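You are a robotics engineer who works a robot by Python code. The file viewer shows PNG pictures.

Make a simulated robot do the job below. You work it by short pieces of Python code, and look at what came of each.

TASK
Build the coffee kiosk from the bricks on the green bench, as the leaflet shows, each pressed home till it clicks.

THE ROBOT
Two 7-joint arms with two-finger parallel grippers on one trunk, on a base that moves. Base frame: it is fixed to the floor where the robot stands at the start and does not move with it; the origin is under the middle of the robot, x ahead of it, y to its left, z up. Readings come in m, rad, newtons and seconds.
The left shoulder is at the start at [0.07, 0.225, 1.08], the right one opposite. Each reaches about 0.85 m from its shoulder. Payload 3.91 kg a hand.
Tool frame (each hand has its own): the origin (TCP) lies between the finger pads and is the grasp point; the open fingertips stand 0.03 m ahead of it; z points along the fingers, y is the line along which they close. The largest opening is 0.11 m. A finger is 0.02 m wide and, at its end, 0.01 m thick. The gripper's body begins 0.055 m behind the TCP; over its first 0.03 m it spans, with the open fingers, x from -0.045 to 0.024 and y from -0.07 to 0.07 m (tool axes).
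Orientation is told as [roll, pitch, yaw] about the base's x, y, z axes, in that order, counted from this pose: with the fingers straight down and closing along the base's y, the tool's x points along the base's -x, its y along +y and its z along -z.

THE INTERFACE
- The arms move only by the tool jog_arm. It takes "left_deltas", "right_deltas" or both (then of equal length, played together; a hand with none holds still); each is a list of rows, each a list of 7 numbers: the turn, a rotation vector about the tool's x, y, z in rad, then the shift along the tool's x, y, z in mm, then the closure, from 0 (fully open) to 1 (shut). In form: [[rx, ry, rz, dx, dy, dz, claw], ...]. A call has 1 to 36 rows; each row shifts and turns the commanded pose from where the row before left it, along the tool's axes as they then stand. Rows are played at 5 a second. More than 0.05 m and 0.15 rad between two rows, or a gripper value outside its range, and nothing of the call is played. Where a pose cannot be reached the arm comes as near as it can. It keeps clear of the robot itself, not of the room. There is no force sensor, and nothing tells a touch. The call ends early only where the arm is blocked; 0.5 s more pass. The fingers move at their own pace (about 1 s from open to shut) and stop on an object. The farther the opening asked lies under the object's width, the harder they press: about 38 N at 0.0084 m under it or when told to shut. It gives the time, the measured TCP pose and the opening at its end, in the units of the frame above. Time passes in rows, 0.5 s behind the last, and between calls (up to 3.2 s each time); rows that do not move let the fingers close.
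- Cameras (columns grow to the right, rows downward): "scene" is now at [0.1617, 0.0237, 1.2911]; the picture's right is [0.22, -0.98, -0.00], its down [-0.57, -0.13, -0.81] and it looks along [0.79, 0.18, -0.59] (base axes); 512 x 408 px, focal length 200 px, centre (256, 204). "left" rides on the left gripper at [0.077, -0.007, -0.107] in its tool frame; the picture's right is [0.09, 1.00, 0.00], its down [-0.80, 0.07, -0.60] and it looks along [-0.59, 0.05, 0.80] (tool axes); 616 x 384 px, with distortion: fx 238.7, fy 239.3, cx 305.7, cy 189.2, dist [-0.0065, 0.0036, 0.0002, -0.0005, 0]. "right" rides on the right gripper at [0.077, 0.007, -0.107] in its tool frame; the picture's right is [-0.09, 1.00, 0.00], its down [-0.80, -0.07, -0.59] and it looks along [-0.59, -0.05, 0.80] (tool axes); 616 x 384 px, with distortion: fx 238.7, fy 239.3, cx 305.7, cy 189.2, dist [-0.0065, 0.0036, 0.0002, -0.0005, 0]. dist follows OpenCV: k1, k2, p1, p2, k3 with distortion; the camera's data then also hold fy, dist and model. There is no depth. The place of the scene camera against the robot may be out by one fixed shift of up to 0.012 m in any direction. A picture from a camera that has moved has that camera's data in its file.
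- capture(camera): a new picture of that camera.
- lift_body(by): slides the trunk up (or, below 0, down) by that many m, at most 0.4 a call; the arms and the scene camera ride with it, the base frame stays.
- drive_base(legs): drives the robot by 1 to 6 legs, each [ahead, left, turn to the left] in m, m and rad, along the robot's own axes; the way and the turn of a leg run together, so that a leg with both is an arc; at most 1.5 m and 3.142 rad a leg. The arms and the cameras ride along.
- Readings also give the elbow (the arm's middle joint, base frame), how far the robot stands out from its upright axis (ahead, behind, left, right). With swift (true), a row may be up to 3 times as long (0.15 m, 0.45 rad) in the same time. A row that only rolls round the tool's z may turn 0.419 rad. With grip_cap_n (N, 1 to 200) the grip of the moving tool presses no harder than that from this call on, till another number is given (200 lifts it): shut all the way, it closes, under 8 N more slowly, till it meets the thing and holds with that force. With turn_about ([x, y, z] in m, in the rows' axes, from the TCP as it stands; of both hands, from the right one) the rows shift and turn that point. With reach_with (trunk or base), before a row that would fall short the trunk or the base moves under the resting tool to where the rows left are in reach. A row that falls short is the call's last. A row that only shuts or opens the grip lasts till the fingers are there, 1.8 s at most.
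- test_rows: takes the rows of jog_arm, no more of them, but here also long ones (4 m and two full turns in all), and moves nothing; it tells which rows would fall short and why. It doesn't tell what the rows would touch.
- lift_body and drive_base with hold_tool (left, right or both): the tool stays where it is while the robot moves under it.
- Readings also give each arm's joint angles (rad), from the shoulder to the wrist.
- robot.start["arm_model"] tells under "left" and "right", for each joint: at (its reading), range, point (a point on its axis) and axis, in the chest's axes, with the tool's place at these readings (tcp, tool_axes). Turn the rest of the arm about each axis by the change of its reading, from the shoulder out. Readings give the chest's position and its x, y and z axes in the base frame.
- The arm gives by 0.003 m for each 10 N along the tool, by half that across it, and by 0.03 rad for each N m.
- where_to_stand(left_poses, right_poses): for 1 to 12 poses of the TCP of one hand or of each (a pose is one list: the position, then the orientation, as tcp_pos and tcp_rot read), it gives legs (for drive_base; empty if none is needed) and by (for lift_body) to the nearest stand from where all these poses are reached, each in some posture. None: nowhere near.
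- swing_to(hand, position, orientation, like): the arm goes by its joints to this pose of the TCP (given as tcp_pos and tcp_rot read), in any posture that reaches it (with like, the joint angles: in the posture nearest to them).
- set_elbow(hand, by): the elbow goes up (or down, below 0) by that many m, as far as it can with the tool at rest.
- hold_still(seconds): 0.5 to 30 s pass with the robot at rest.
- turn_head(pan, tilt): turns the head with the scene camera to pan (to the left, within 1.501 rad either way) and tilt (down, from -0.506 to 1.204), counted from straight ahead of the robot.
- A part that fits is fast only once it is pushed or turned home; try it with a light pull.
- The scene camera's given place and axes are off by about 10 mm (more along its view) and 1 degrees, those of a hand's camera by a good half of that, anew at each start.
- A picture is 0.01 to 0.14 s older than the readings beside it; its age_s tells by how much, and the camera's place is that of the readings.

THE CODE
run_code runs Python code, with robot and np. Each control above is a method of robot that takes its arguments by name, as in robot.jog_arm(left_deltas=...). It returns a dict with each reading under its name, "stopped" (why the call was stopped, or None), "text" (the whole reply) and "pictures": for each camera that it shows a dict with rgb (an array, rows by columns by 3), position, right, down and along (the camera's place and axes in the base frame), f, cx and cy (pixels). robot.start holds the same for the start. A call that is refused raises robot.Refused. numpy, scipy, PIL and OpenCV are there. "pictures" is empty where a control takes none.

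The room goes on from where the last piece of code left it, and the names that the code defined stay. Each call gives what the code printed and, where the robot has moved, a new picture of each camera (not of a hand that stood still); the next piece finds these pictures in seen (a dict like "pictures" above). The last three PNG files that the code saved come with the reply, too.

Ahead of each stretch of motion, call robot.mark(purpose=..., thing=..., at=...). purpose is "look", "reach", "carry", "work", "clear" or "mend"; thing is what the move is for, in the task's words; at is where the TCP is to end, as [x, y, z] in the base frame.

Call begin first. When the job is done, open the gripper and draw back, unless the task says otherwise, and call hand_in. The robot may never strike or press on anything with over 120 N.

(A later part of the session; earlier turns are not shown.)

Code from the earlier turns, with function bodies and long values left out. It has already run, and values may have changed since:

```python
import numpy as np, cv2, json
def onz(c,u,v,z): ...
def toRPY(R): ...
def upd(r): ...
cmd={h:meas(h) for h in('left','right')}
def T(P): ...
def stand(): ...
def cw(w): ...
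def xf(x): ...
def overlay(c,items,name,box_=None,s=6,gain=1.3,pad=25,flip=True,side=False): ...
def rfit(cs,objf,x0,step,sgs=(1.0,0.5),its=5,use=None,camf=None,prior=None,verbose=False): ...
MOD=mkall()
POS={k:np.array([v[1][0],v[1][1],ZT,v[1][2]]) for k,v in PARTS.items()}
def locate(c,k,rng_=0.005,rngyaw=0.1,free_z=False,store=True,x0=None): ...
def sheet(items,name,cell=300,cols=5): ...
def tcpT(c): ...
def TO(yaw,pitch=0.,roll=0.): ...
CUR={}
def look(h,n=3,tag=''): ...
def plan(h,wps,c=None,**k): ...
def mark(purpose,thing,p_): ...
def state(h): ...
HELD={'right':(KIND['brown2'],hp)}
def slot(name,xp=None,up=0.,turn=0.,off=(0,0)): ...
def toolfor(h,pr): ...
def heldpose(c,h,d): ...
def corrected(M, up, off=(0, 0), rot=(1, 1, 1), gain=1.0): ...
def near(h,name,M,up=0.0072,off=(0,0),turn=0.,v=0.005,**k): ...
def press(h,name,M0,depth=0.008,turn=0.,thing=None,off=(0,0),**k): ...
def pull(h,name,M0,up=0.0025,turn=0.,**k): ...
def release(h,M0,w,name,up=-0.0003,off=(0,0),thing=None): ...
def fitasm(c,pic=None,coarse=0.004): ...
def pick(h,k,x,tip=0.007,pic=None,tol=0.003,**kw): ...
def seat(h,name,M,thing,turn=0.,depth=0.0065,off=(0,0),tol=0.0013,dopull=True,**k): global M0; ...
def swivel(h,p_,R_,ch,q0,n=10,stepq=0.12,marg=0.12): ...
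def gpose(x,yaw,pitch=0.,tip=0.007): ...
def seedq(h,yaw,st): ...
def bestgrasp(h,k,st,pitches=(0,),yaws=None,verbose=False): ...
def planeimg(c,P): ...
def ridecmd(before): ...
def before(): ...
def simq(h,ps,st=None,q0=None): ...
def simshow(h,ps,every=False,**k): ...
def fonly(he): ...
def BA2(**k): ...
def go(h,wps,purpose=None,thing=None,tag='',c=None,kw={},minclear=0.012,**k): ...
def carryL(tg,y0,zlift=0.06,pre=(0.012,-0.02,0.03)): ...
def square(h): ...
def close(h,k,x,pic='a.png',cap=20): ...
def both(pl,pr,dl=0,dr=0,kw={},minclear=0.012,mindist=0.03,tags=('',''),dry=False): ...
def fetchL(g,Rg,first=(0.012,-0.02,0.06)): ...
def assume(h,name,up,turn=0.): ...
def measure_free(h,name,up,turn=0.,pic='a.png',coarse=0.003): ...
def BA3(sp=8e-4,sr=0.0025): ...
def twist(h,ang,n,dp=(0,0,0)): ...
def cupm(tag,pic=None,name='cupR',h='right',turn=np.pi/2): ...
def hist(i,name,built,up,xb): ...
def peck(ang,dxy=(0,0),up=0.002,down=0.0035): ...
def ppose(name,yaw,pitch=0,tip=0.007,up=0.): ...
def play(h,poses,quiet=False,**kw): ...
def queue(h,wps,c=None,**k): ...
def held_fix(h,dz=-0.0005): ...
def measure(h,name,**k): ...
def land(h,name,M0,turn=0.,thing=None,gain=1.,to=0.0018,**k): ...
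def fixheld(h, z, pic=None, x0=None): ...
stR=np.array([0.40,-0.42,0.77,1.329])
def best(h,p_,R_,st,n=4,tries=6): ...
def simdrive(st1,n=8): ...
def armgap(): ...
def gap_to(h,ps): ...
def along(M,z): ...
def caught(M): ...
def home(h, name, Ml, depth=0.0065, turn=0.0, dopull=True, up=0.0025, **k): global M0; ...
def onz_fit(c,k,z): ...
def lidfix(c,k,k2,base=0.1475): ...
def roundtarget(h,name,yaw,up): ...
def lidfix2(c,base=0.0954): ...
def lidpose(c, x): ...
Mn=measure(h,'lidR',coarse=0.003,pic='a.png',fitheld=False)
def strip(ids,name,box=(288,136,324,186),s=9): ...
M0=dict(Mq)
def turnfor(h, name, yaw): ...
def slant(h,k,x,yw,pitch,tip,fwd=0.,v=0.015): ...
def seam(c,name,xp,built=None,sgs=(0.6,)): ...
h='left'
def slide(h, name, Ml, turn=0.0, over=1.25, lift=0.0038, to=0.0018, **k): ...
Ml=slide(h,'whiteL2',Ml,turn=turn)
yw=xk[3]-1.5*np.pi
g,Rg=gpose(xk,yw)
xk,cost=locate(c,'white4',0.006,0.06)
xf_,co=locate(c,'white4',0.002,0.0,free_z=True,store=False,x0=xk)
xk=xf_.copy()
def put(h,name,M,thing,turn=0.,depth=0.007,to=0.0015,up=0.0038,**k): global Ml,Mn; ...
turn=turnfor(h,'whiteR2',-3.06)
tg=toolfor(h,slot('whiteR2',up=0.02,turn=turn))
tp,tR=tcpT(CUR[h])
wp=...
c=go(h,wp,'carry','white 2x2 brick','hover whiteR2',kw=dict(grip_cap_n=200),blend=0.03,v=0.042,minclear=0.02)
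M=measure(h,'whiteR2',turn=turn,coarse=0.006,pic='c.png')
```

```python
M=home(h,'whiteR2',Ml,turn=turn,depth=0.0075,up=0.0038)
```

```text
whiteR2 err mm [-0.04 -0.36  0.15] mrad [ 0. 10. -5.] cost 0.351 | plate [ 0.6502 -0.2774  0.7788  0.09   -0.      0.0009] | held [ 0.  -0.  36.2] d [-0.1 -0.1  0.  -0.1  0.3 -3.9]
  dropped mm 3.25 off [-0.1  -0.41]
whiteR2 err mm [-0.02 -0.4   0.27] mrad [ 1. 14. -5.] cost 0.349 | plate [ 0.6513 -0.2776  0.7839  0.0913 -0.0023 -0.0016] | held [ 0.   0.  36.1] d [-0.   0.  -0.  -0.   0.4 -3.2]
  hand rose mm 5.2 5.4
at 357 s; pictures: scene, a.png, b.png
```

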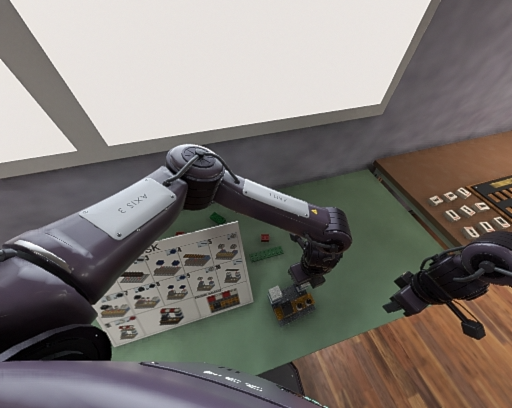

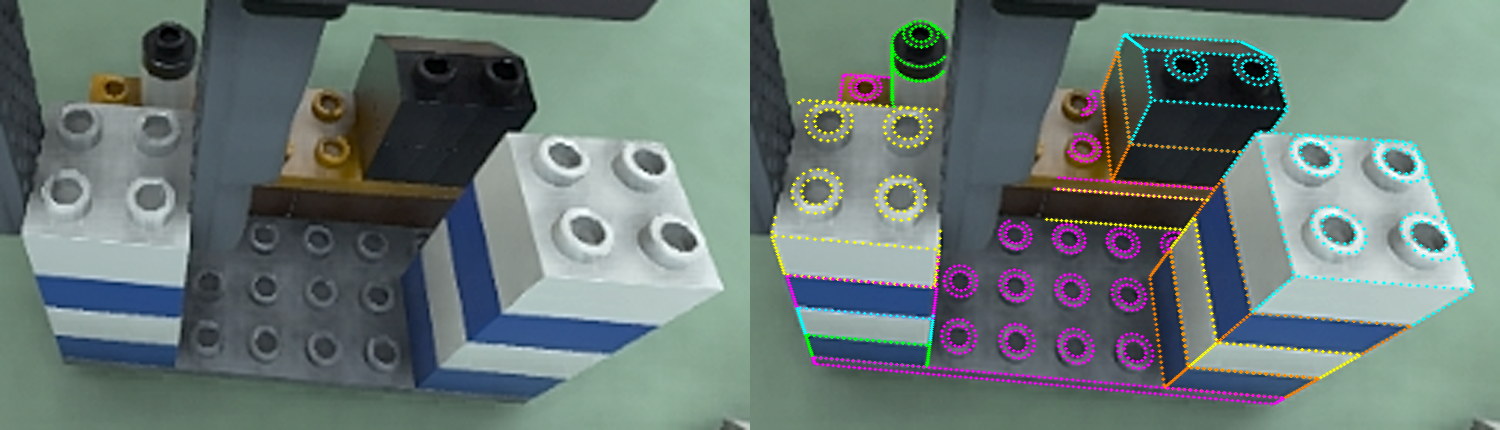

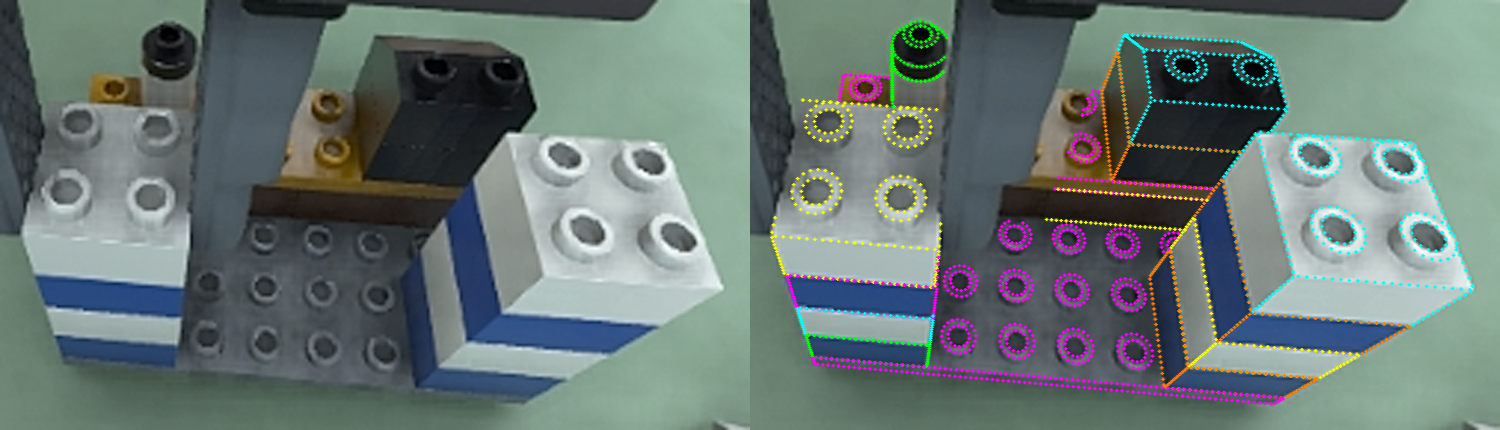

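```python
release(h,M0,0.041,'whiteR2',thing='white 2x2 brick')
POS['rs2'][[0,1,3]]=[1.0858,0.211,1.714]
PT=-0.18;xk=POS['rs2'];g,Rg=gpose(xk,xk[3]-np.pi/2,PT,0.0012);tp,tR=tcpT(CUR[h])
wp=[(tp+[0,0,0.032],tR),(tp+[0.03,0,0.05],tR),(np.array([0.85,-0.315,0.945]),TO(-2.65)),(np.array([0.978,-0.21,0.94]),TO(-2.0)),(np.array([1.01,0.0,0.91]),TO(-1.05,-0.04)),(np.array([1.055,0.16,0.875]),TO(-0.15,-0.16)),(g-Rg[:,2]*0.036+[-0.003,0,0],Rg)]
o=simshow(h,plan(h,wp+[(g,Rg)],blend=0.03,v=0.042,w=0.14),every=True)
```

```text
released whiteR2 w 0.0415 t 358.8
sim rows 28 max err 0.0001 leaflet (np.float64(0.046), 'body') row 7 wall (np.float64(0.022), 'body') row 27 end q [ 1.08  1.19 -1.88  1.07 -0.66  0.06  2.3 ]
[ 1.38 -0.03 -1.91  1.42 -1.22 -0.15  0.57] 0.0001 0.117 body 0.265 upper
[ 1.46  0.01 -1.9   1.45 -1.23 -0.08  0.56] 0.0001 0.111 body 0.262 upper
[ 1.5   0.06 -1.92  1.42 -1.22 -0.03  0.58] 0.0001 0.097 body 0.255 upper
[ 1.52  0.1  -1.93  1.36 -1.21  0.02  0.6 ] 0.0 0.085 body 0.218 cam
[ 1.53  0.14 -1.94  1.28 -1.2   0.06  0.62] 0.0 0.08 body 0.181 cam
[ 1.54  0.19 -1.95  1.24 -1.2   0.09  0.67] 0.0 0.07 body 0.153 cam
[ 1.54  0.26 -1.95  1.25 -1.19  0.09  0.74] 0.0 0.054 body 0.133 cam
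[ 1.54  0.33 -1.95  1.24 -1.19  0.09  0.8 ] 0.0 0.046 body 0.115 cam
[ 1.53  0.38 -1.95  1.22 -1.19  0.09  0.86] 0.0 0.051 body 0.098 cam
[ 1.53  0.44 -1.95  1.2  -1.18  0.1   0.92] 0.0 0.06 body 0.083 body
[ 1.52  0.52 -1.94  1.23 -1.18  0.08  1.  ] 0.0 0.061 body 0.073 body
[ 1.5   0.62 -1.92  1.31 -1.17  0.04  1.1 ] 0.0 0.062 body 0.072 body
[ 1.49  0.72 -1.91  1.36 -1.16  0.01  1.2 ] 0.0 0.065 body 0.073 body
[ 1.47  0.81 -1.9   1.41 -1.14 -0.01  1.29] 0.0 0.07 body 0.071 body
[ 1.45  0.89 -1.89  1.45 -1.13 -0.03  1.37] 0.0 0.073 body 0.067 wrist
[ 1.44  0.97 -1.88  1.47 -1.11 -0.04  1.45] 0.0 0.078 body 0.061 body
[ 1.42  1.05 -1.87  1.49 -1.09 -0.04  1.52] 0.0 0.085 body 0.055 body
[ 1.39  1.11 -1.87  1.49 -1.06 -0.05  1.6 ] 0.0 0.082 cam 0.05 body
[ 1.37  1.16 -1.86  1.49 -1.02 -0.06  1.67] 0.0 0.08 cam 0.046 body
[ 1.35  1.21 -1.86  1.48 -0.98 -0.07  1.75] 0.0 0.079 cam 0.044 body
[ 1.32  1.25 -1.85  1.47 -0.94 -0.07  1.83] 0.0 0.08 cam 0.043 body
[ 1.29  1.29 -1.85  1.45 -0.91 -0.07  1.92] 0.0 0.074 cam 0.043 body
[ 1.27  1.32 -1.85  1.42 -0.87 -0.06  2.  ] 0.0 0.071 cam 0.044 body
[ 1.24  1.34 -1.85  1.38 -0.82 -0.05  2.09] 0.0 0.072 cam 0.044 wrist
[ 1.2   1.33 -1.85  1.31 -0.79 -0.03  2.18] 0.0 0.075 cam 0.041 wrist
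[ 1.15  1.29 -1.86  1.22 -0.74 -0.01  2.29] 0.0 0.082 cam 0.033 body
[ 1.1   1.23 -1.87  1.12 -0.69  0.03  2.3 ] 0.0 0.086 cam 0.026 body
[ 1.08  1.19 -1.88  1.07 -0.66  0.06  2.3 ] 0.0 0.088 cam 0.022 body
at 359 s; pictures: scene, left
```

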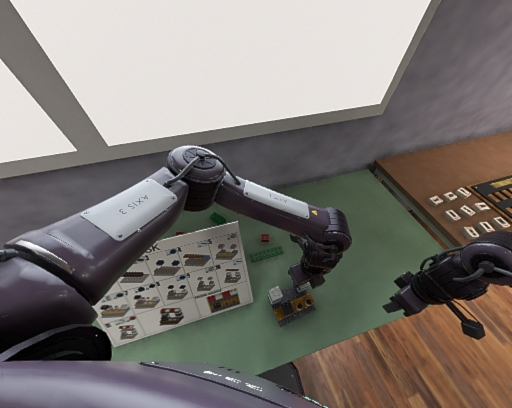

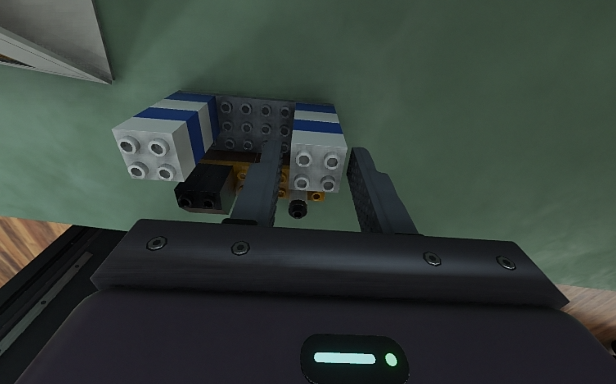

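```python
PT=-0.15;g,Rg=gpose(xk,xk[3]-np.pi/2,PT,0.0012);wp[-1]=(g-Rg[:,2]*0.034+[-0.003,0,0],Rg);wp[-2]=(wp[-2][0],TO(-0.15,-0.14))
c=go(h,wp,'reach','red slope brick','pre rs2',c=cw(0.047),cfrac=(0.2,1),blend=0.03,v=0.042,w=0.14,minclear=0.018)
xk,cost=locate(c,'rs2',0.006,0.06);xf_,co=locate(c,'rs2',0.002,0.0,free_z=True,store=False,x0=xk);print(xk,cost,xf_,co,POS['rs2'])
sheet([(c,'rs2',xf_)],'a.png',cols=1,cell=400)
```

```text
sim rows 27 max err 0.0002 leaflet (np.float64(0.046), 'body') row 7 wall (np.float64(0.028), 'body') row 26 end q [ 1.15  1.28 -1.85  1.17 -0.77  0.03  2.28]
pre rs2 rows 27 t 365.4 q [ 0.99  1.29 -1.62  1.17 -0.82 -0.    2.21] clear 0.09 cam 0.027 body
  tool(T) [1.07365 0.20997 0.84261] [-0.0048 -0.1501  0.1404] cam-read mm [-2.3  0.6  0.4] cmd-tool mm [-0.9 -3.2  3.1] mrad [ 6. -4.  6.] w 0.0473
[1.08339 0.21256 0.77924 1.70657] 0.251 [1.08381 0.21275 0.77852 1.70605] 0.249 [1.0858  0.211   0.77924 1.714  ]
at 365 s; pictures: scene, left, a.png
```

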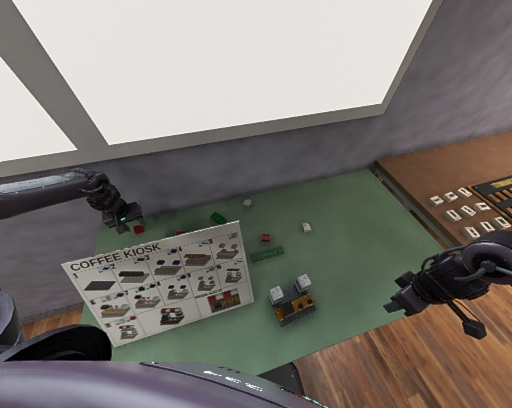

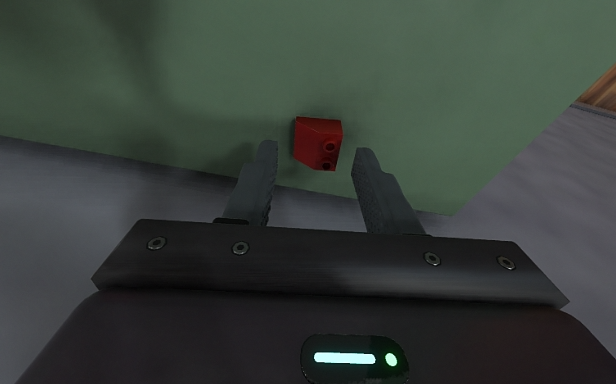

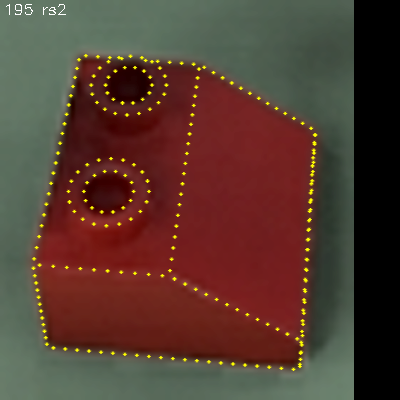

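```python
xk=xf_.copy();xk[2]+=0.0005
x1,d,r=slant(h,'rs2',xk,xk[3]-np.pi/2,PT,0.001,fwd=0.0005,v=0.013)
if not r['stopped'] and abs(d[1])<0.003 and -0.0042<d[2]<-0.0018 and abs(d[0])<0.003: x1=close(h,'rs2',x1,pic='a.png')
```

```text
sim rows 4 max err 0.0001 leaflet (np.float64(0.089), 'cam') row 0 wall (np.float64(0.022), 'body') row 2 end q [ 0.95  1.21 -1.64  1.06 -0.77  0.02  2.21]
  tool(T) [1.08043 0.21143 0.81023] [ 0.0026 -0.152   0.1393] cam-read mm [-2.1  0.3 -1.6] cmd-tool mm [-1.5 -2.5  4. ] mrad [ 3. -3.  2.] w 0.0473
rs2 part from fingertips fwd,left,up mm [-0.8  0.  -2.9] 0.345 (np.float64(0.093), 'cam', np.float64(0.02), 'body')
rs2 closed: w 0.0311 t 367.9 in tool mm [ 0.4  0.2 33.3] rot [-0.115  0.115 -1.566] cost 0.273
at 368 s; pictures: scene, left, a.png
```

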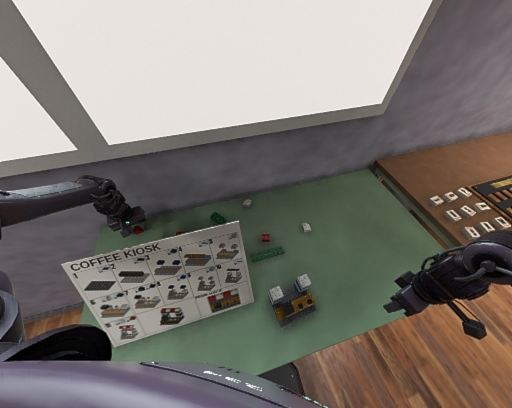

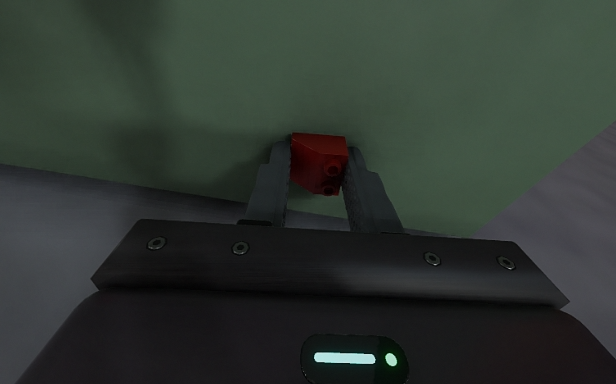

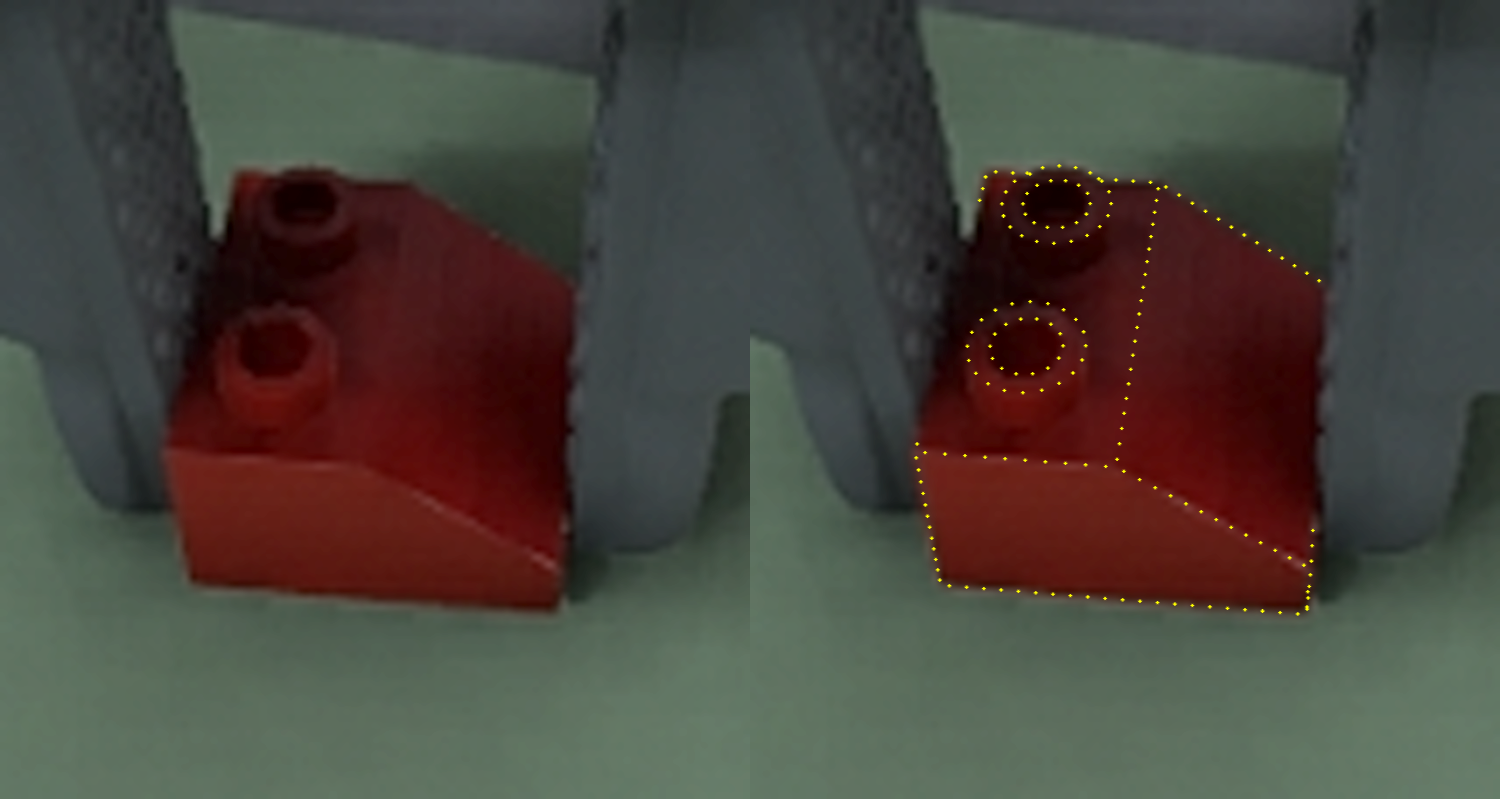

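```python
tp,tR=tcpT(CUR[h])
wp=[(tp-tR[:,2]*0.035+[-0.004,0,0],tR),(np.array([1.05,0.15,0.88]),TO(-0.15,-0.14)),(np.array([1.01,0.0,0.91]),TO(-1.05,-0.06)),(np.array([0.978,-0.21,0.94]),TO(-2.0,-0.02)),(np.array([0.85,-0.312,0.945]),TO(-2.5,-0.04)),(np.array([0.73,-0.285,0.955]),TO(-2.6,-0.08)),(np.array([0.64,-0.235,0.96]),TO(-2.6,-0.1))]
assert gap_to(h,plan(h,wp,blend=0.03,v=0.042,w=0.14))>0.03
c=go(h,wp,'carry','red slope brick','carry rs2',kw=dict(grip_cap_n=200),blend=0.03,v=0.042,w=0.14,minclear=0.018)
def refit(h,pic=None,free=(3e-4,3e-4,6e-4,0.015,0.02,0.02),store=False):
    c=CUR[h];m=MOD[HELD[h][0]];x,cost,sd=rfit(c,lambda x,c:[(m,heldpose(c,h,x),0)],np.zeros(6),list(free));print('held moved mm',(x[:3]*1000).round(2),'mrad z,x,y',(x[3:]*1000).round(0),cost)
    if pic: overlay(c,[(m,heldpose(c,h,x))],pic,side=True)
    if store: tp,tR=tcpT(c);ph=heldpose(c,h,x);HELD[h]=(HELD[h][0],(tR.T@(ph[0]-tp),tR.T@ph[1]))
refit(h,'a.png')
lg=simdrive(stR)
```

```text
arm to arm 0.128
sim rows 27 max err 0.0001 leaflet (np.float64(0.046), 'body') row 17 wall (np.float64(0.027), 'body') row 0 end q [ 1.54  0.19 -1.9   1.98 -1.19 -0.13  1.32]
carry rs2 rows 27 t 374.3 q [ 1.48  0.23 -1.85  2.   -1.24 -0.18  1.29] clear 0.086 cam 0.23 upper
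  tool(T) [ 0.63885 -0.23344  0.95945] [-0.0035 -0.0938 -2.6057] cam-read mm [-0.3 -0.8 -1.2] cmd-tool mm [-0.2 -4.1  2.9] mrad [ 1. -4.  7.] w 0.0307
held moved mm [ 0.02 -0.03 -0.12] mrad z,x,y [-0. -4. -1.] 0.361
[ 0.404 -0.049 -0.588] [[0.642, -0.229, 0.961], 0.083, 'cam', 0.227, 'upper', [0.553, -0.513, 0.934], 0.335, 'body', 0.506, 'body']
[ 0.372 -0.096 -0.394] [[0.641, -0.227, 0.961], 0.092, 'cam', 0.271, 'upper', [0.608, -0.523, 0.934], 0.322, 'body', 0.441, 'body']
[ 0.35  -0.149 -0.2  ] [[0.639, -0.226, 0.961], 0.106, 'cam', 0.32, 'upper', [0.664, -0.522, 0.934], 0.305, 'body', 0.378, 'body']
[ 0.338 -0.205 -0.006] [[0.636, -0.224, 0.961], 0.117, 'body', 0.374, 'upper', [0.718, -0.511, 0.934], 0.283, 'body', 0.319, 'body']
[ 0.338 -0.262  0.188] [[0.634, -0.224, 0.961], 0.111, 'body', 0.405, 'body', [0.769, -0.489, 0.934], 0.259, 'body', 0.267, 'body']
[ 0.348 -0.319  0.382] [[0.631, -0.224, 0.961], 0.11, 'body', 0.412, 'body', [0.815, -0.458, 0.934], 0.23, 'body', 0.223, 'body']
[ 0.369 -0.372  0.576] [[0.629, -0.224, 0.961], 0.113, 'body', 0.412, 'body', [0.855, -0.419, 0.934], 0.199, 'body', 0.189, 'body']
[ 0.4  -0.42  0.77] [[0.627, -0.225, 0.961], 0.12, 'body', 0.412, 'body', [0.885, -0.372, 0.934], 0.165, 'body', 0.165, 'body']
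at 374 s; pictures: scene, left, a.png
```

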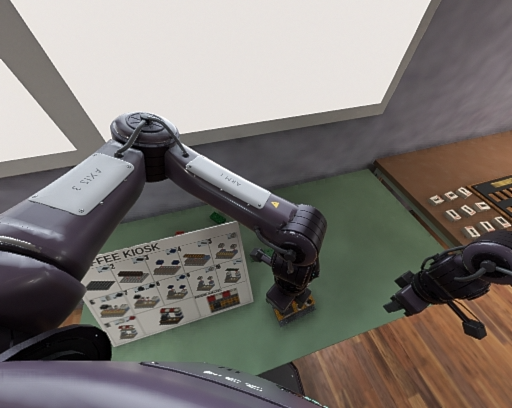

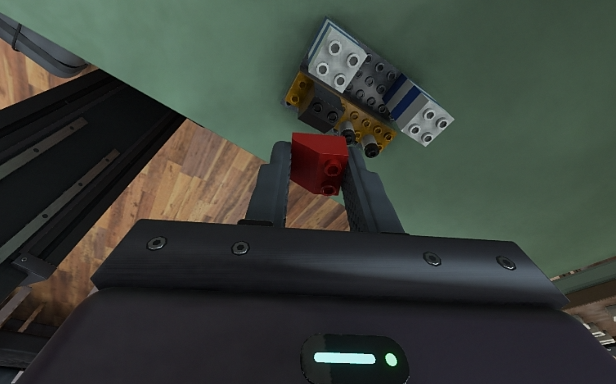

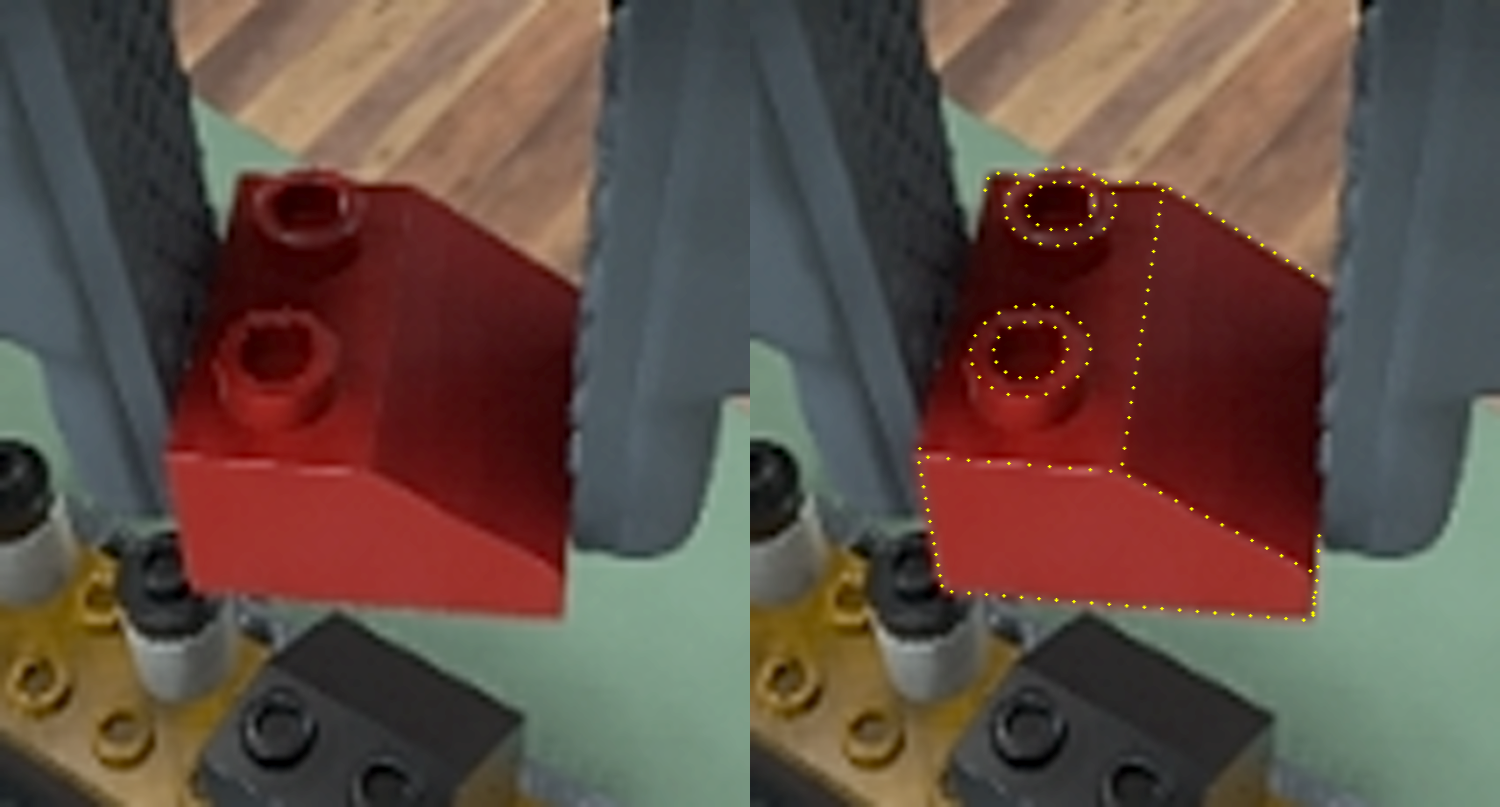

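```python
mark('reach','green 2x8 plate',[0.885,-0.372,0.93])
b=before();r=upd(robot.drive_base(legs=[lg]));print(r['stopped'],[l for l in r['text'].split('\n') if 'cut' in l or 'bump' in l]);ridecmd(b)
for hh in ('left','right'): look(hh,tag='at R2');state(hh)
print(stand());c=CUR['right'];its=[]
for k in ('green','rs1','ws1','ws2'):
    x_,co=locate(c,k,0.008,0.04,store=False);print(k,x_.round(4),co,((x_-POS[k])*1000).round(1));its.append((c,k,x_))
sheet(its,'a.png',cols=4,cell=300)
xa=fitasm(c,coarse=0.006,pic='b.png')
sc=robot.capture(camera='scene')['pictures']['scene'];SR2=sc
def outline(v,box):
    a=v['rgb'][box[1]:box[3],box[0]:box[2]].astype(float);m=(a[...,0]-a[...,2]<8)&(abs(a[...,1]-a[...,0])<12)&(a.mean(2)<110);n,lab,stt,cen=cv2.connectedComponentsWithStats(cv2.morphologyEx(m.astype(np.uint8),cv2.MORPH_OPEN,np.ones((3,3),np.uint8)));i=1+np.argmax(stt[1:,4]);ys,xs=np.nonzero(lab==i);return xs+box[0],ys+box[1]
print([T(onz(sc,u,v,z)).round(3) for u,v,z in ((200,285,0.0),(150,298,0.0),(197,245,0.2),(195,270,0.2),(125,285,0.2))])
```

```text
None ['cut short: leg 1']
  tool(T) [ 0.62516 -0.23034  0.95915] [-0.0045 -0.095  -1.2501] cam-read mm [-0.8 -1.4 -0.4] cmd-tool mm [ 5.8 -0.8  2. ] mrad [ 5. -1.  5.] w 0.0307
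  tool(T) [ 0.88268 -0.37924  0.93137] [0.0033 0.0026 1.5716] cam-read mm [ 0.1 -0.5  0.6] cmd-tool mm [ 6.7  2.  -2.7] mrad [12. -0.  8.] w 0.0464
[ 0.39394 -0.42199  0.7655   1.326  ]
green [ 0.8354 -0.255   0.7792  1.5547] 0.214 [-0.3  0.4  0.  -1. ]
rs1 [ 0.9012 -0.2711  0.7792  2.8351] 0.185 [-0.2  0.2  0.   8. ]
ws1 [ 0.8948 -0.4484  0.7792  1.436 ] 0.168 [ -0.    0.7   0.  -10.4]
ws2 [ 1.0915 -0.2458  0.7792 -2.258 ] 0.206 [ 0.1  0.4  0.  -4.7]
assembly [ 0.6491 -0.2765  0.7803  0.0869  0.0013 -0.004 ] 0.285
[array([0.336, 0.279, 0.   ]), array([-0.   ,  0.364,  0.   ]), array([0.429, 0.477, 0.2  ]), array([0.358, 0.309, 0.2  ]), array([-0.059,  0.431,  0.2  ])]
at 378 s; pictures: scene, right, left, a.png, b.png
```

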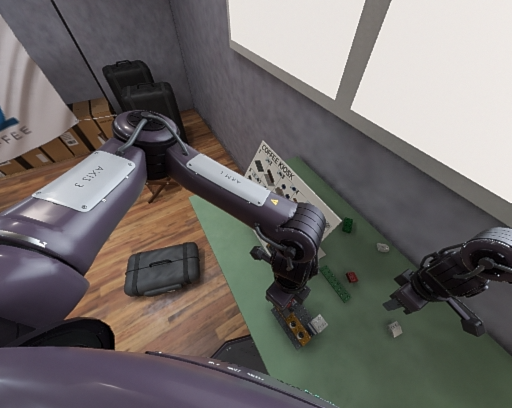

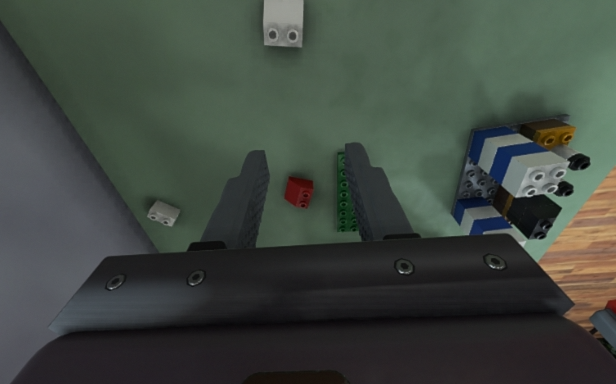

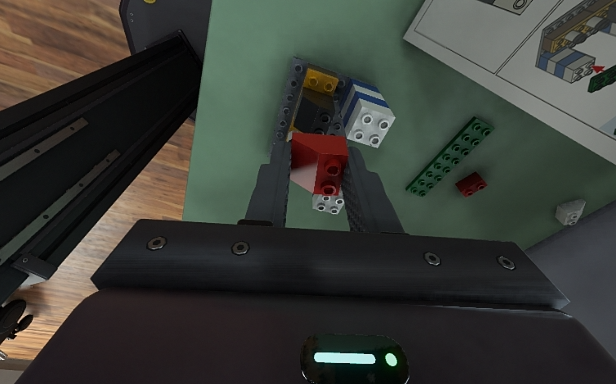

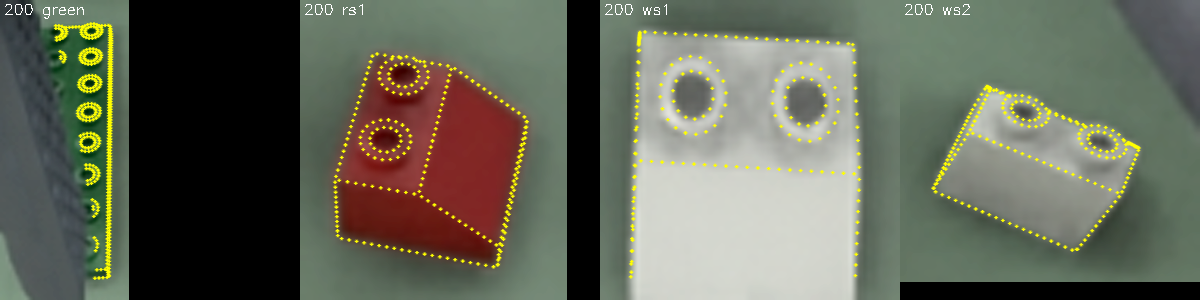

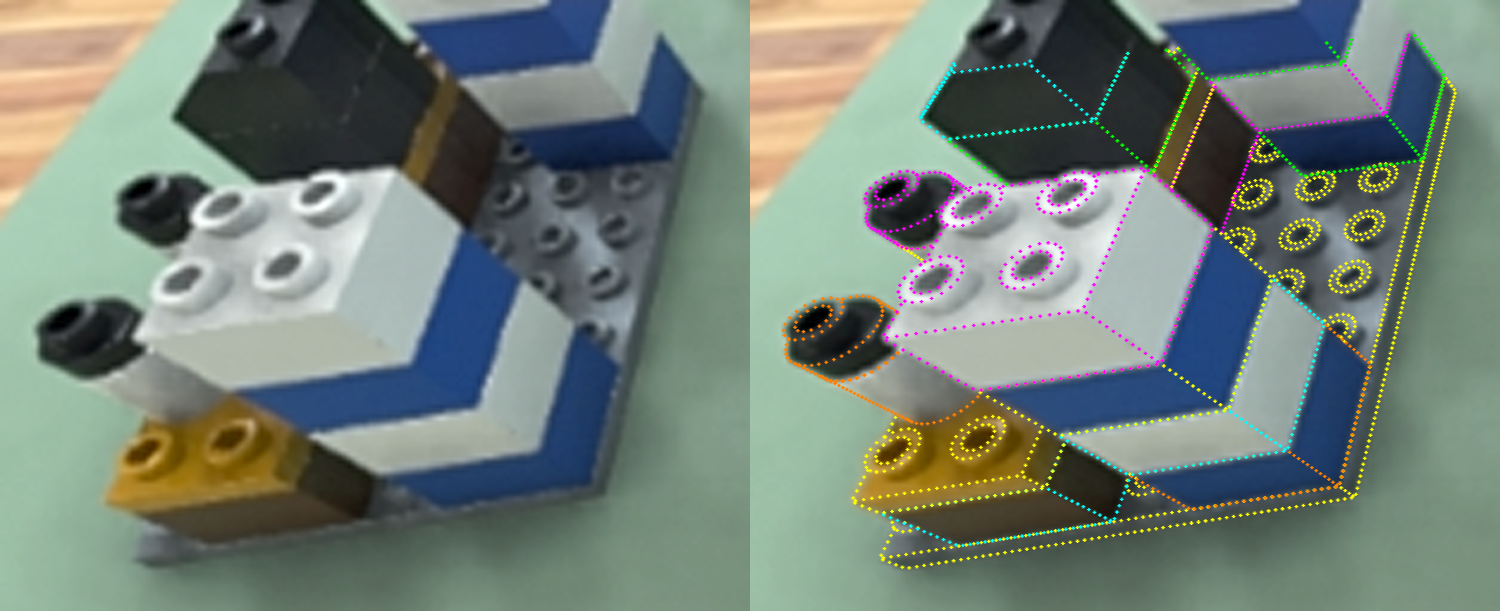

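```python
POS['base']=np.r_[xa[:2],0.7795,xa[3]];h='right'
for k,x_ in [(a[1],a[2]) for a in its]: POS[k]=x_.copy()
g,Rg=gpose(POS['green'],POS['green'][3],0,0.001)
pl=plan('left',[(np.array([0.525,-0.06,0.96]),TO(-1.25,-0.1))],v=0.035)
pr=plan('right',[(g+[0.008,-0.025,0.065],Rg),(g+[0,0,0.038],Rg)],c=cw(0.043),v=0.028,blend=0.02)
mark('reach','green 2x8 plate',g)
both(pl,pr,dr=1,tags=('aside2','pre green'),mindist=0.025)
c=CUR[h];xk,cost=locate(c,'green',0.004,0.03);xf_,co=locate(c,'green',0.002,0.0,free_z=True,store=False,x0=xk);print(xk,cost,xf_,co);overlay(c,[(MOD['p28'],xf(xf_))],'a.png',side=True);
```

```text
sim rows 9 max err 0.0002 leaflet (np.float64(0.12), 'body') row 0 wall (np.float64(0.414), 'body') row 0 end q [ 1.64  0.88 -2.04  2.15 -1.12 -0.12  0.77]
sim rows 9 max err 0.0001 leaflet (np.float64(0.04), 'wrist') row 8 wall (np.float64(0.162), 'body') row 0 end q [ 1.3   0.67 -1.93  1.59 -1.03 -0.22  1.67]
arm to arm 0.149 row 0 of 9
left aside2 t 381.1 q [ 1.55  0.92 -1.96  2.15 -1.17 -0.15  0.74] 0.191 body 0.513 body
  tool(T) [ 0.52664 -0.05931  0.95905] [ 0.0024 -0.1013 -1.2537] cam-read mm [-1.1  0.4  0.4] cmd-tool mm [ 4.1 -1.5  3. ] mrad [6. 2. 8.] w 0.0307
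right pre green t 381.1 q [ 1.29  0.68 -1.92  1.62 -1.05 -0.24  1.69] 0.043 wrist 0.184 upper
  tool(T) [ 0.83777 -0.25481  0.84691] [-0.0033  0.004   1.5547] cam-read mm [-1.   1.2 -1.4] cmd-tool mm [ 4.4  1.8 -1.4] mrad [16.  3.  8.] w 0.0433
[ 0.83647 -0.25452  0.77924  1.55533] 0.298 [ 0.83647 -0.25468  0.7798   1.55531] 0.281
at 381 s; pictures: scene, right, left, a.png
```

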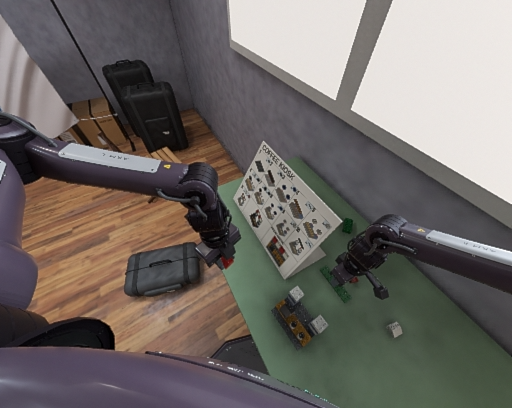

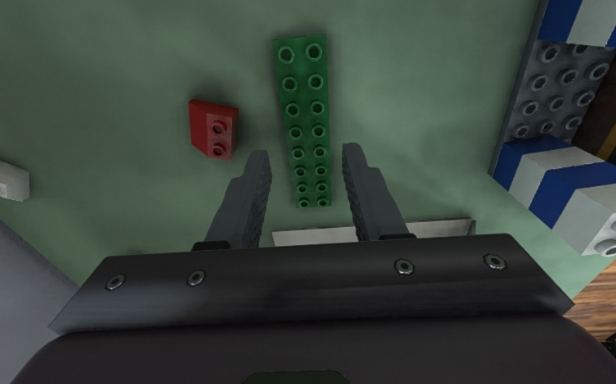

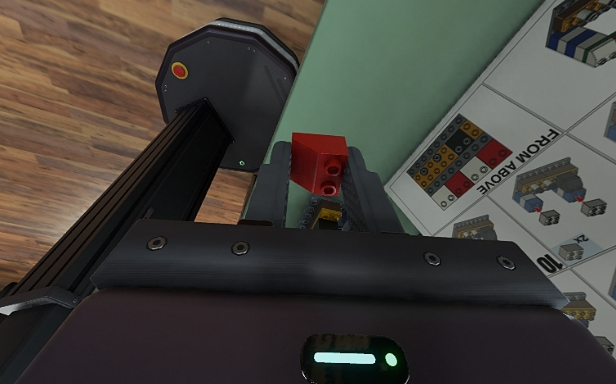

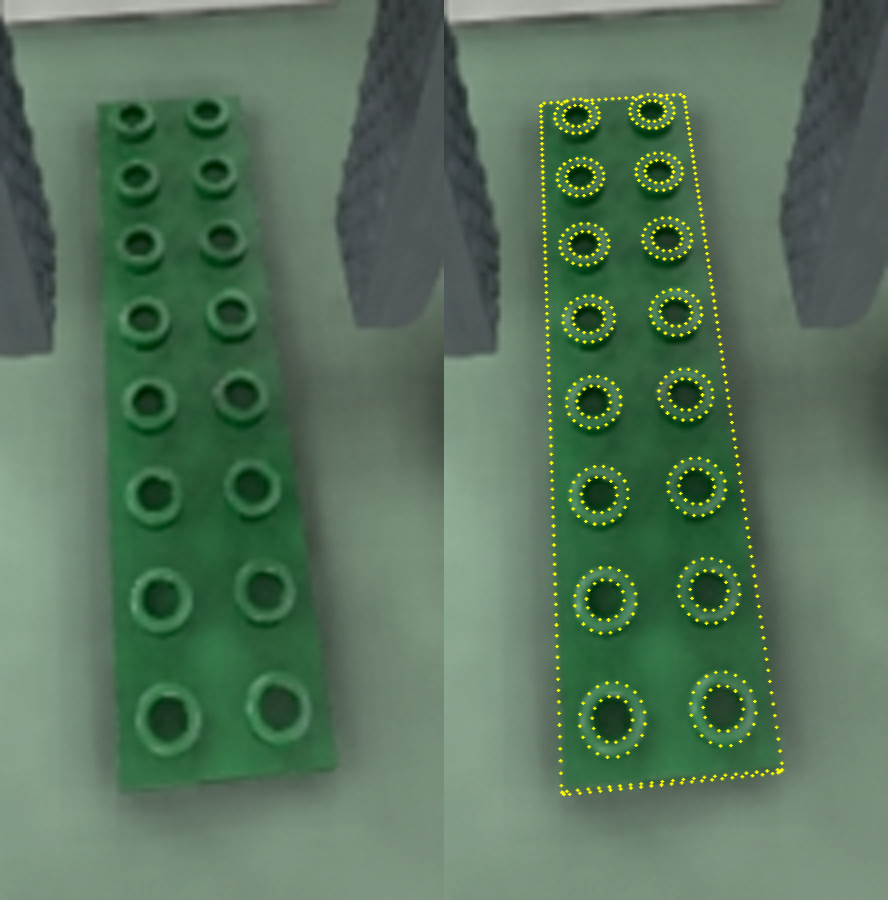

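```python
xk=xf_.copy()
x1,d,r=slant(h,'green',xk,xk[3],0.,0.0015,v=0.014)
if not r['stopped'] and abs(d[1])<0.003 and -0.003<d[2]<-0.0005 and abs(d[0])<0.003: x1=close(h,'green',x1,pic='a.png')
```

```text
sim rows 5 max err 0.0002 leaflet (np.float64(0.041), 'wrist') row 0 wall (np.float64(0.184), 'upper') row 0 end q [ 1.22  0.63 -1.95  1.49 -0.95 -0.23  1.61]
  tool(T) [ 0.8349  -0.25661  0.81037] [ 0.0025 -0.0062  1.5557] cam-read mm [-1.3 -1.6 -1.1] cmd-tool mm [ 5.9  3.7 -0.4] mrad [9. 0. 7.] w 0.0433
green part from fingertips fwd,left,up mm [-0.1 -0.7 -0.9] 0.324 (np.float64(0.044), 'wrist', np.float64(0.184), 'upper')
green closed: w 0.0307 t 383.6 in tool mm [ 0.4  0.  30.9] rot [ 0.004  0.006 -0.001] cost 0.324
at 384 s; pictures: scene, right, a.png
```

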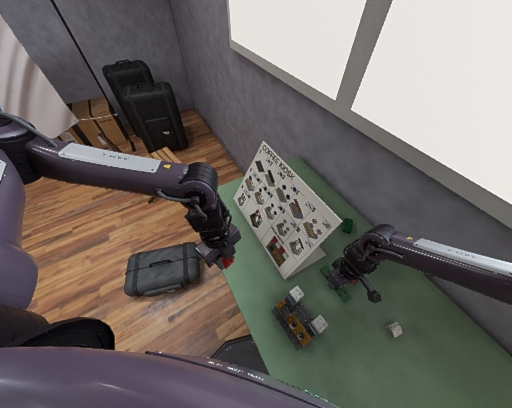

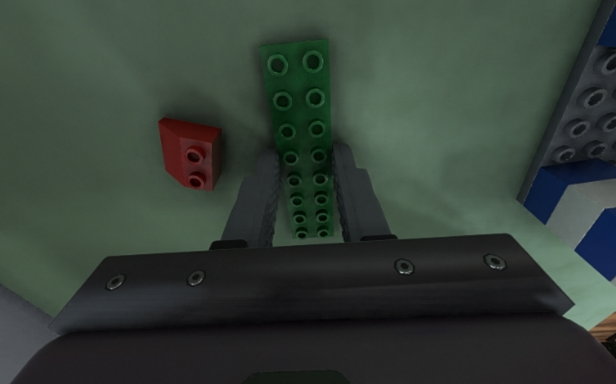

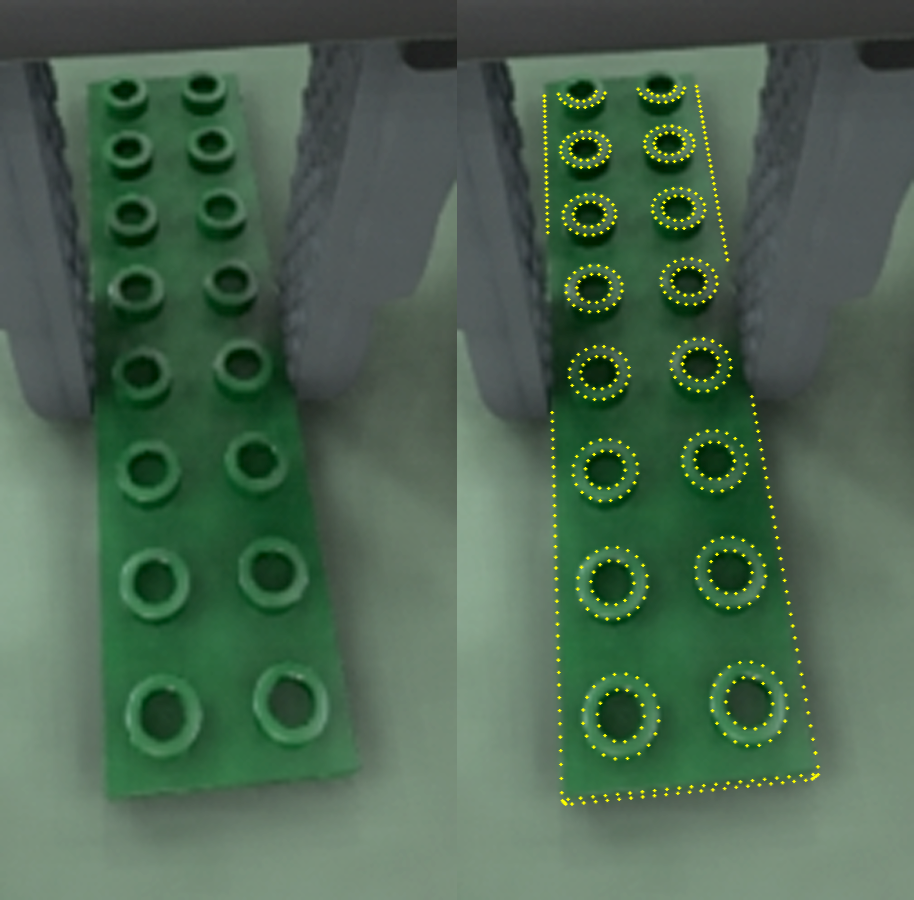

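```python
turn=turnfor(h,'green',1.66);tg=toolfor(h,slot('green',up=0.018,turn=turn));print(turn,tg[0],toRPY(tg[1]))
tp,tR=tcpT(CUR[h])
wp=[(tp+[0,-0.004,0.04],tR),(np.array([0.815,-0.282,0.93]),TO(1.6)),(tg[0]+[0.016,-0.003,0.026],tg[1]),tg]
assert gap_to(h,plan(h,wp,blend=0.022,v=0.035))>0.03
c=go(h,wp,'carry','green 2x8 plate','hover green',kw=dict(grip_cap_n=200),blend=0.022,v=0.035,minclear=0.02)
M=measure(h,'green',turn=turn,coarse=0.006,pic='a.png',htilt=0.03)
```

```text
0.0 [ 0.68098 -0.27351  0.91162] [ 0.      -0.00639  1.6577 ]
arm to arm 0.149
sim rows 10 max err 0.0002 leaflet (np.float64(0.043), 'wrist') row 0 wall (np.float64(0.184), 'upper') row 0 end q [ 1.4   0.53 -1.98  2.06 -1.17 -0.37  2.15]
hover green rows 10 t 386.0 q [ 1.37  0.52 -1.95  2.07 -1.23 -0.38  2.18] clear 0.075 body 0.198 upper
  tool(T) [ 0.67872 -0.27227  0.90922] [-0.0019 -0.0051  1.6616] cam-read mm [-2.  -1.1 -0.1] cmd-tool mm [6.9 0.6 0.5] mrad [10.  1.  4.] w 0.0308
green err mm [-1.42  1.77 15.71] mrad [ 4.  0. -0.] cost 0.398 | plate [ 0.6485 -0.2766  0.7789  0.091   0.0015 -0.0009] | held [ 0.1  0.1 31.4] d [-0.3  0.1  0.5  0.1 -0.9 -6.7]
at 386 s; pictures: scene, right, a.png
```

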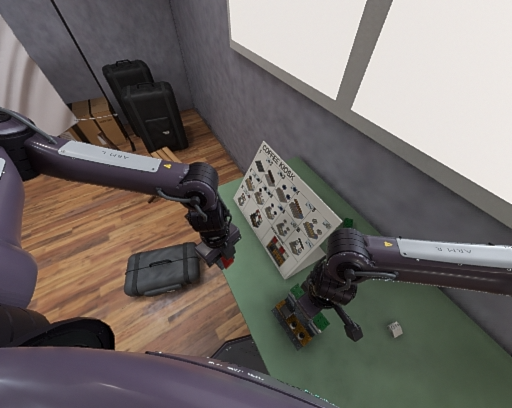

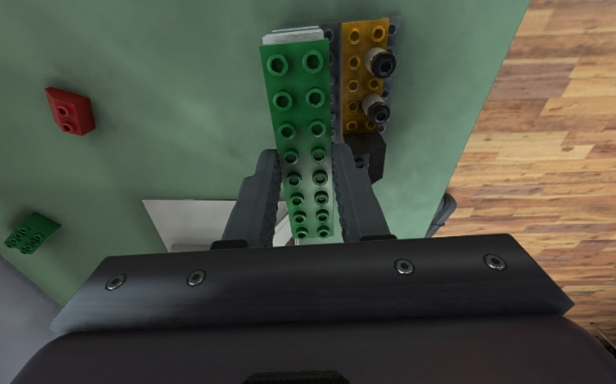

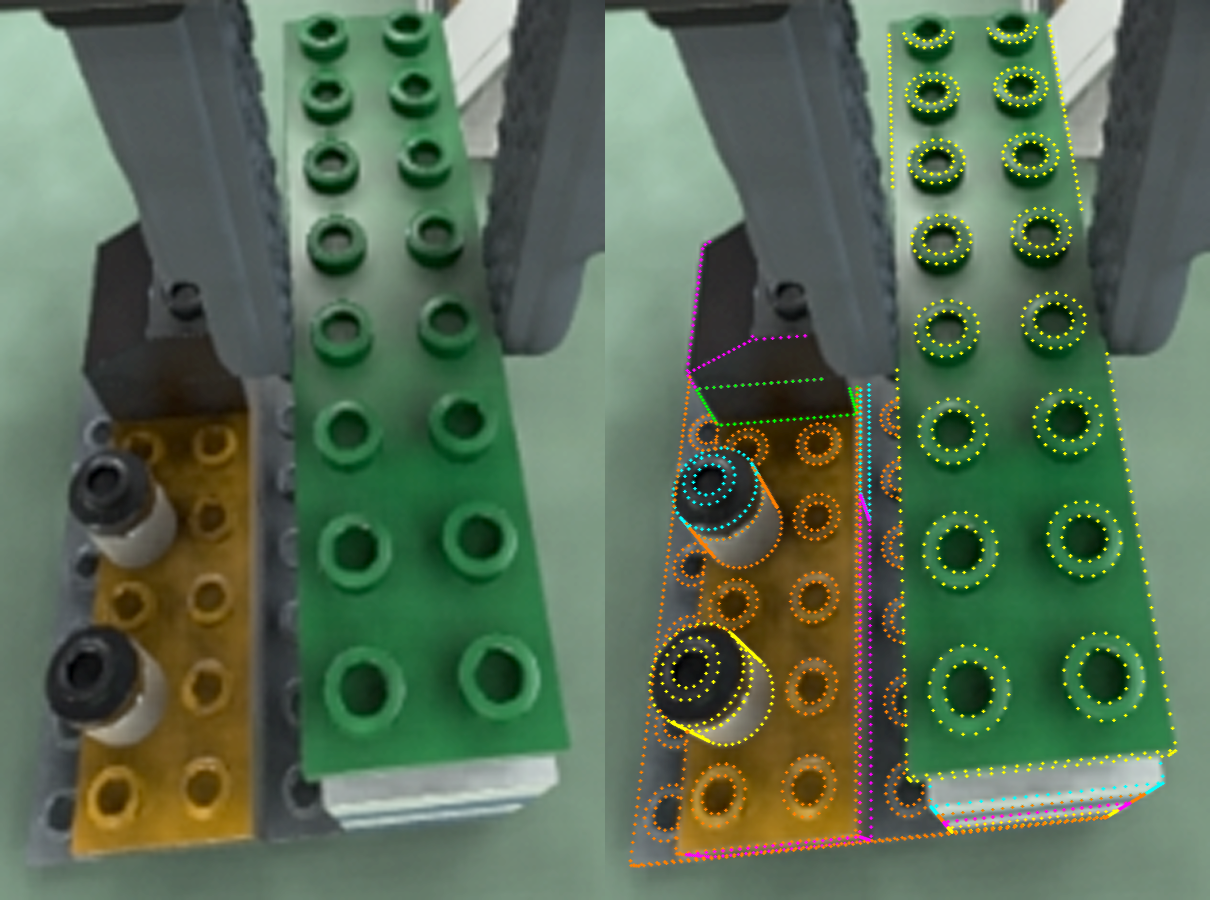

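```python
Mn=near(h,'green',M,up=0.007,turn=turn,pic=None,v=0.004)
if np.linalg.norm(Mn['e'][:2])<0.002 and abs(Mn['er'][2])<0.015 and Mn['e'][2]>0.005:
    Ml=land(h,'green',Mn,turn=turn,thing='green 2x8 plate',to=0.001,pic='a.png',gain=0.9);print(caught(Ml));state(h)
```

```text
green err mm [0.38 0.96 7.46] mrad [ 5. -0. -1.] cost 0.399 | plate [ 0.6501 -0.2757  0.7808  0.0902  0.0004 -0.0004] | held [ 0.1  0.1 31.4] d [ 0.   0.   0.  -0.1 -0.7  0.2]
green err mm [-0.4  -0.05  3.54] mrad [ 3. -1. -1.] cost 0.397 | plate [ 0.6508 -0.2769  0.7797  0.0908  0.0009 -0.0005] | held [ 0.1  0.1 31.4] d [ 0.   0.  -0.   0.1 -0.9  0.1]
  as if on the lead-in: off [-0.36  0.2 ] shift -0.89
False
  tool(T) [ 0.68219 -0.27415  0.89782] [-0.0035 -0.0038  1.6604] cam-read mm [-0.9 -0.5 -1.7] cmd-tool mm [ 4.7  0.5 -4.1] mrad [8. 2. 7.] w 0.0308
at 388 s; pictures: scene, right, a.png
```

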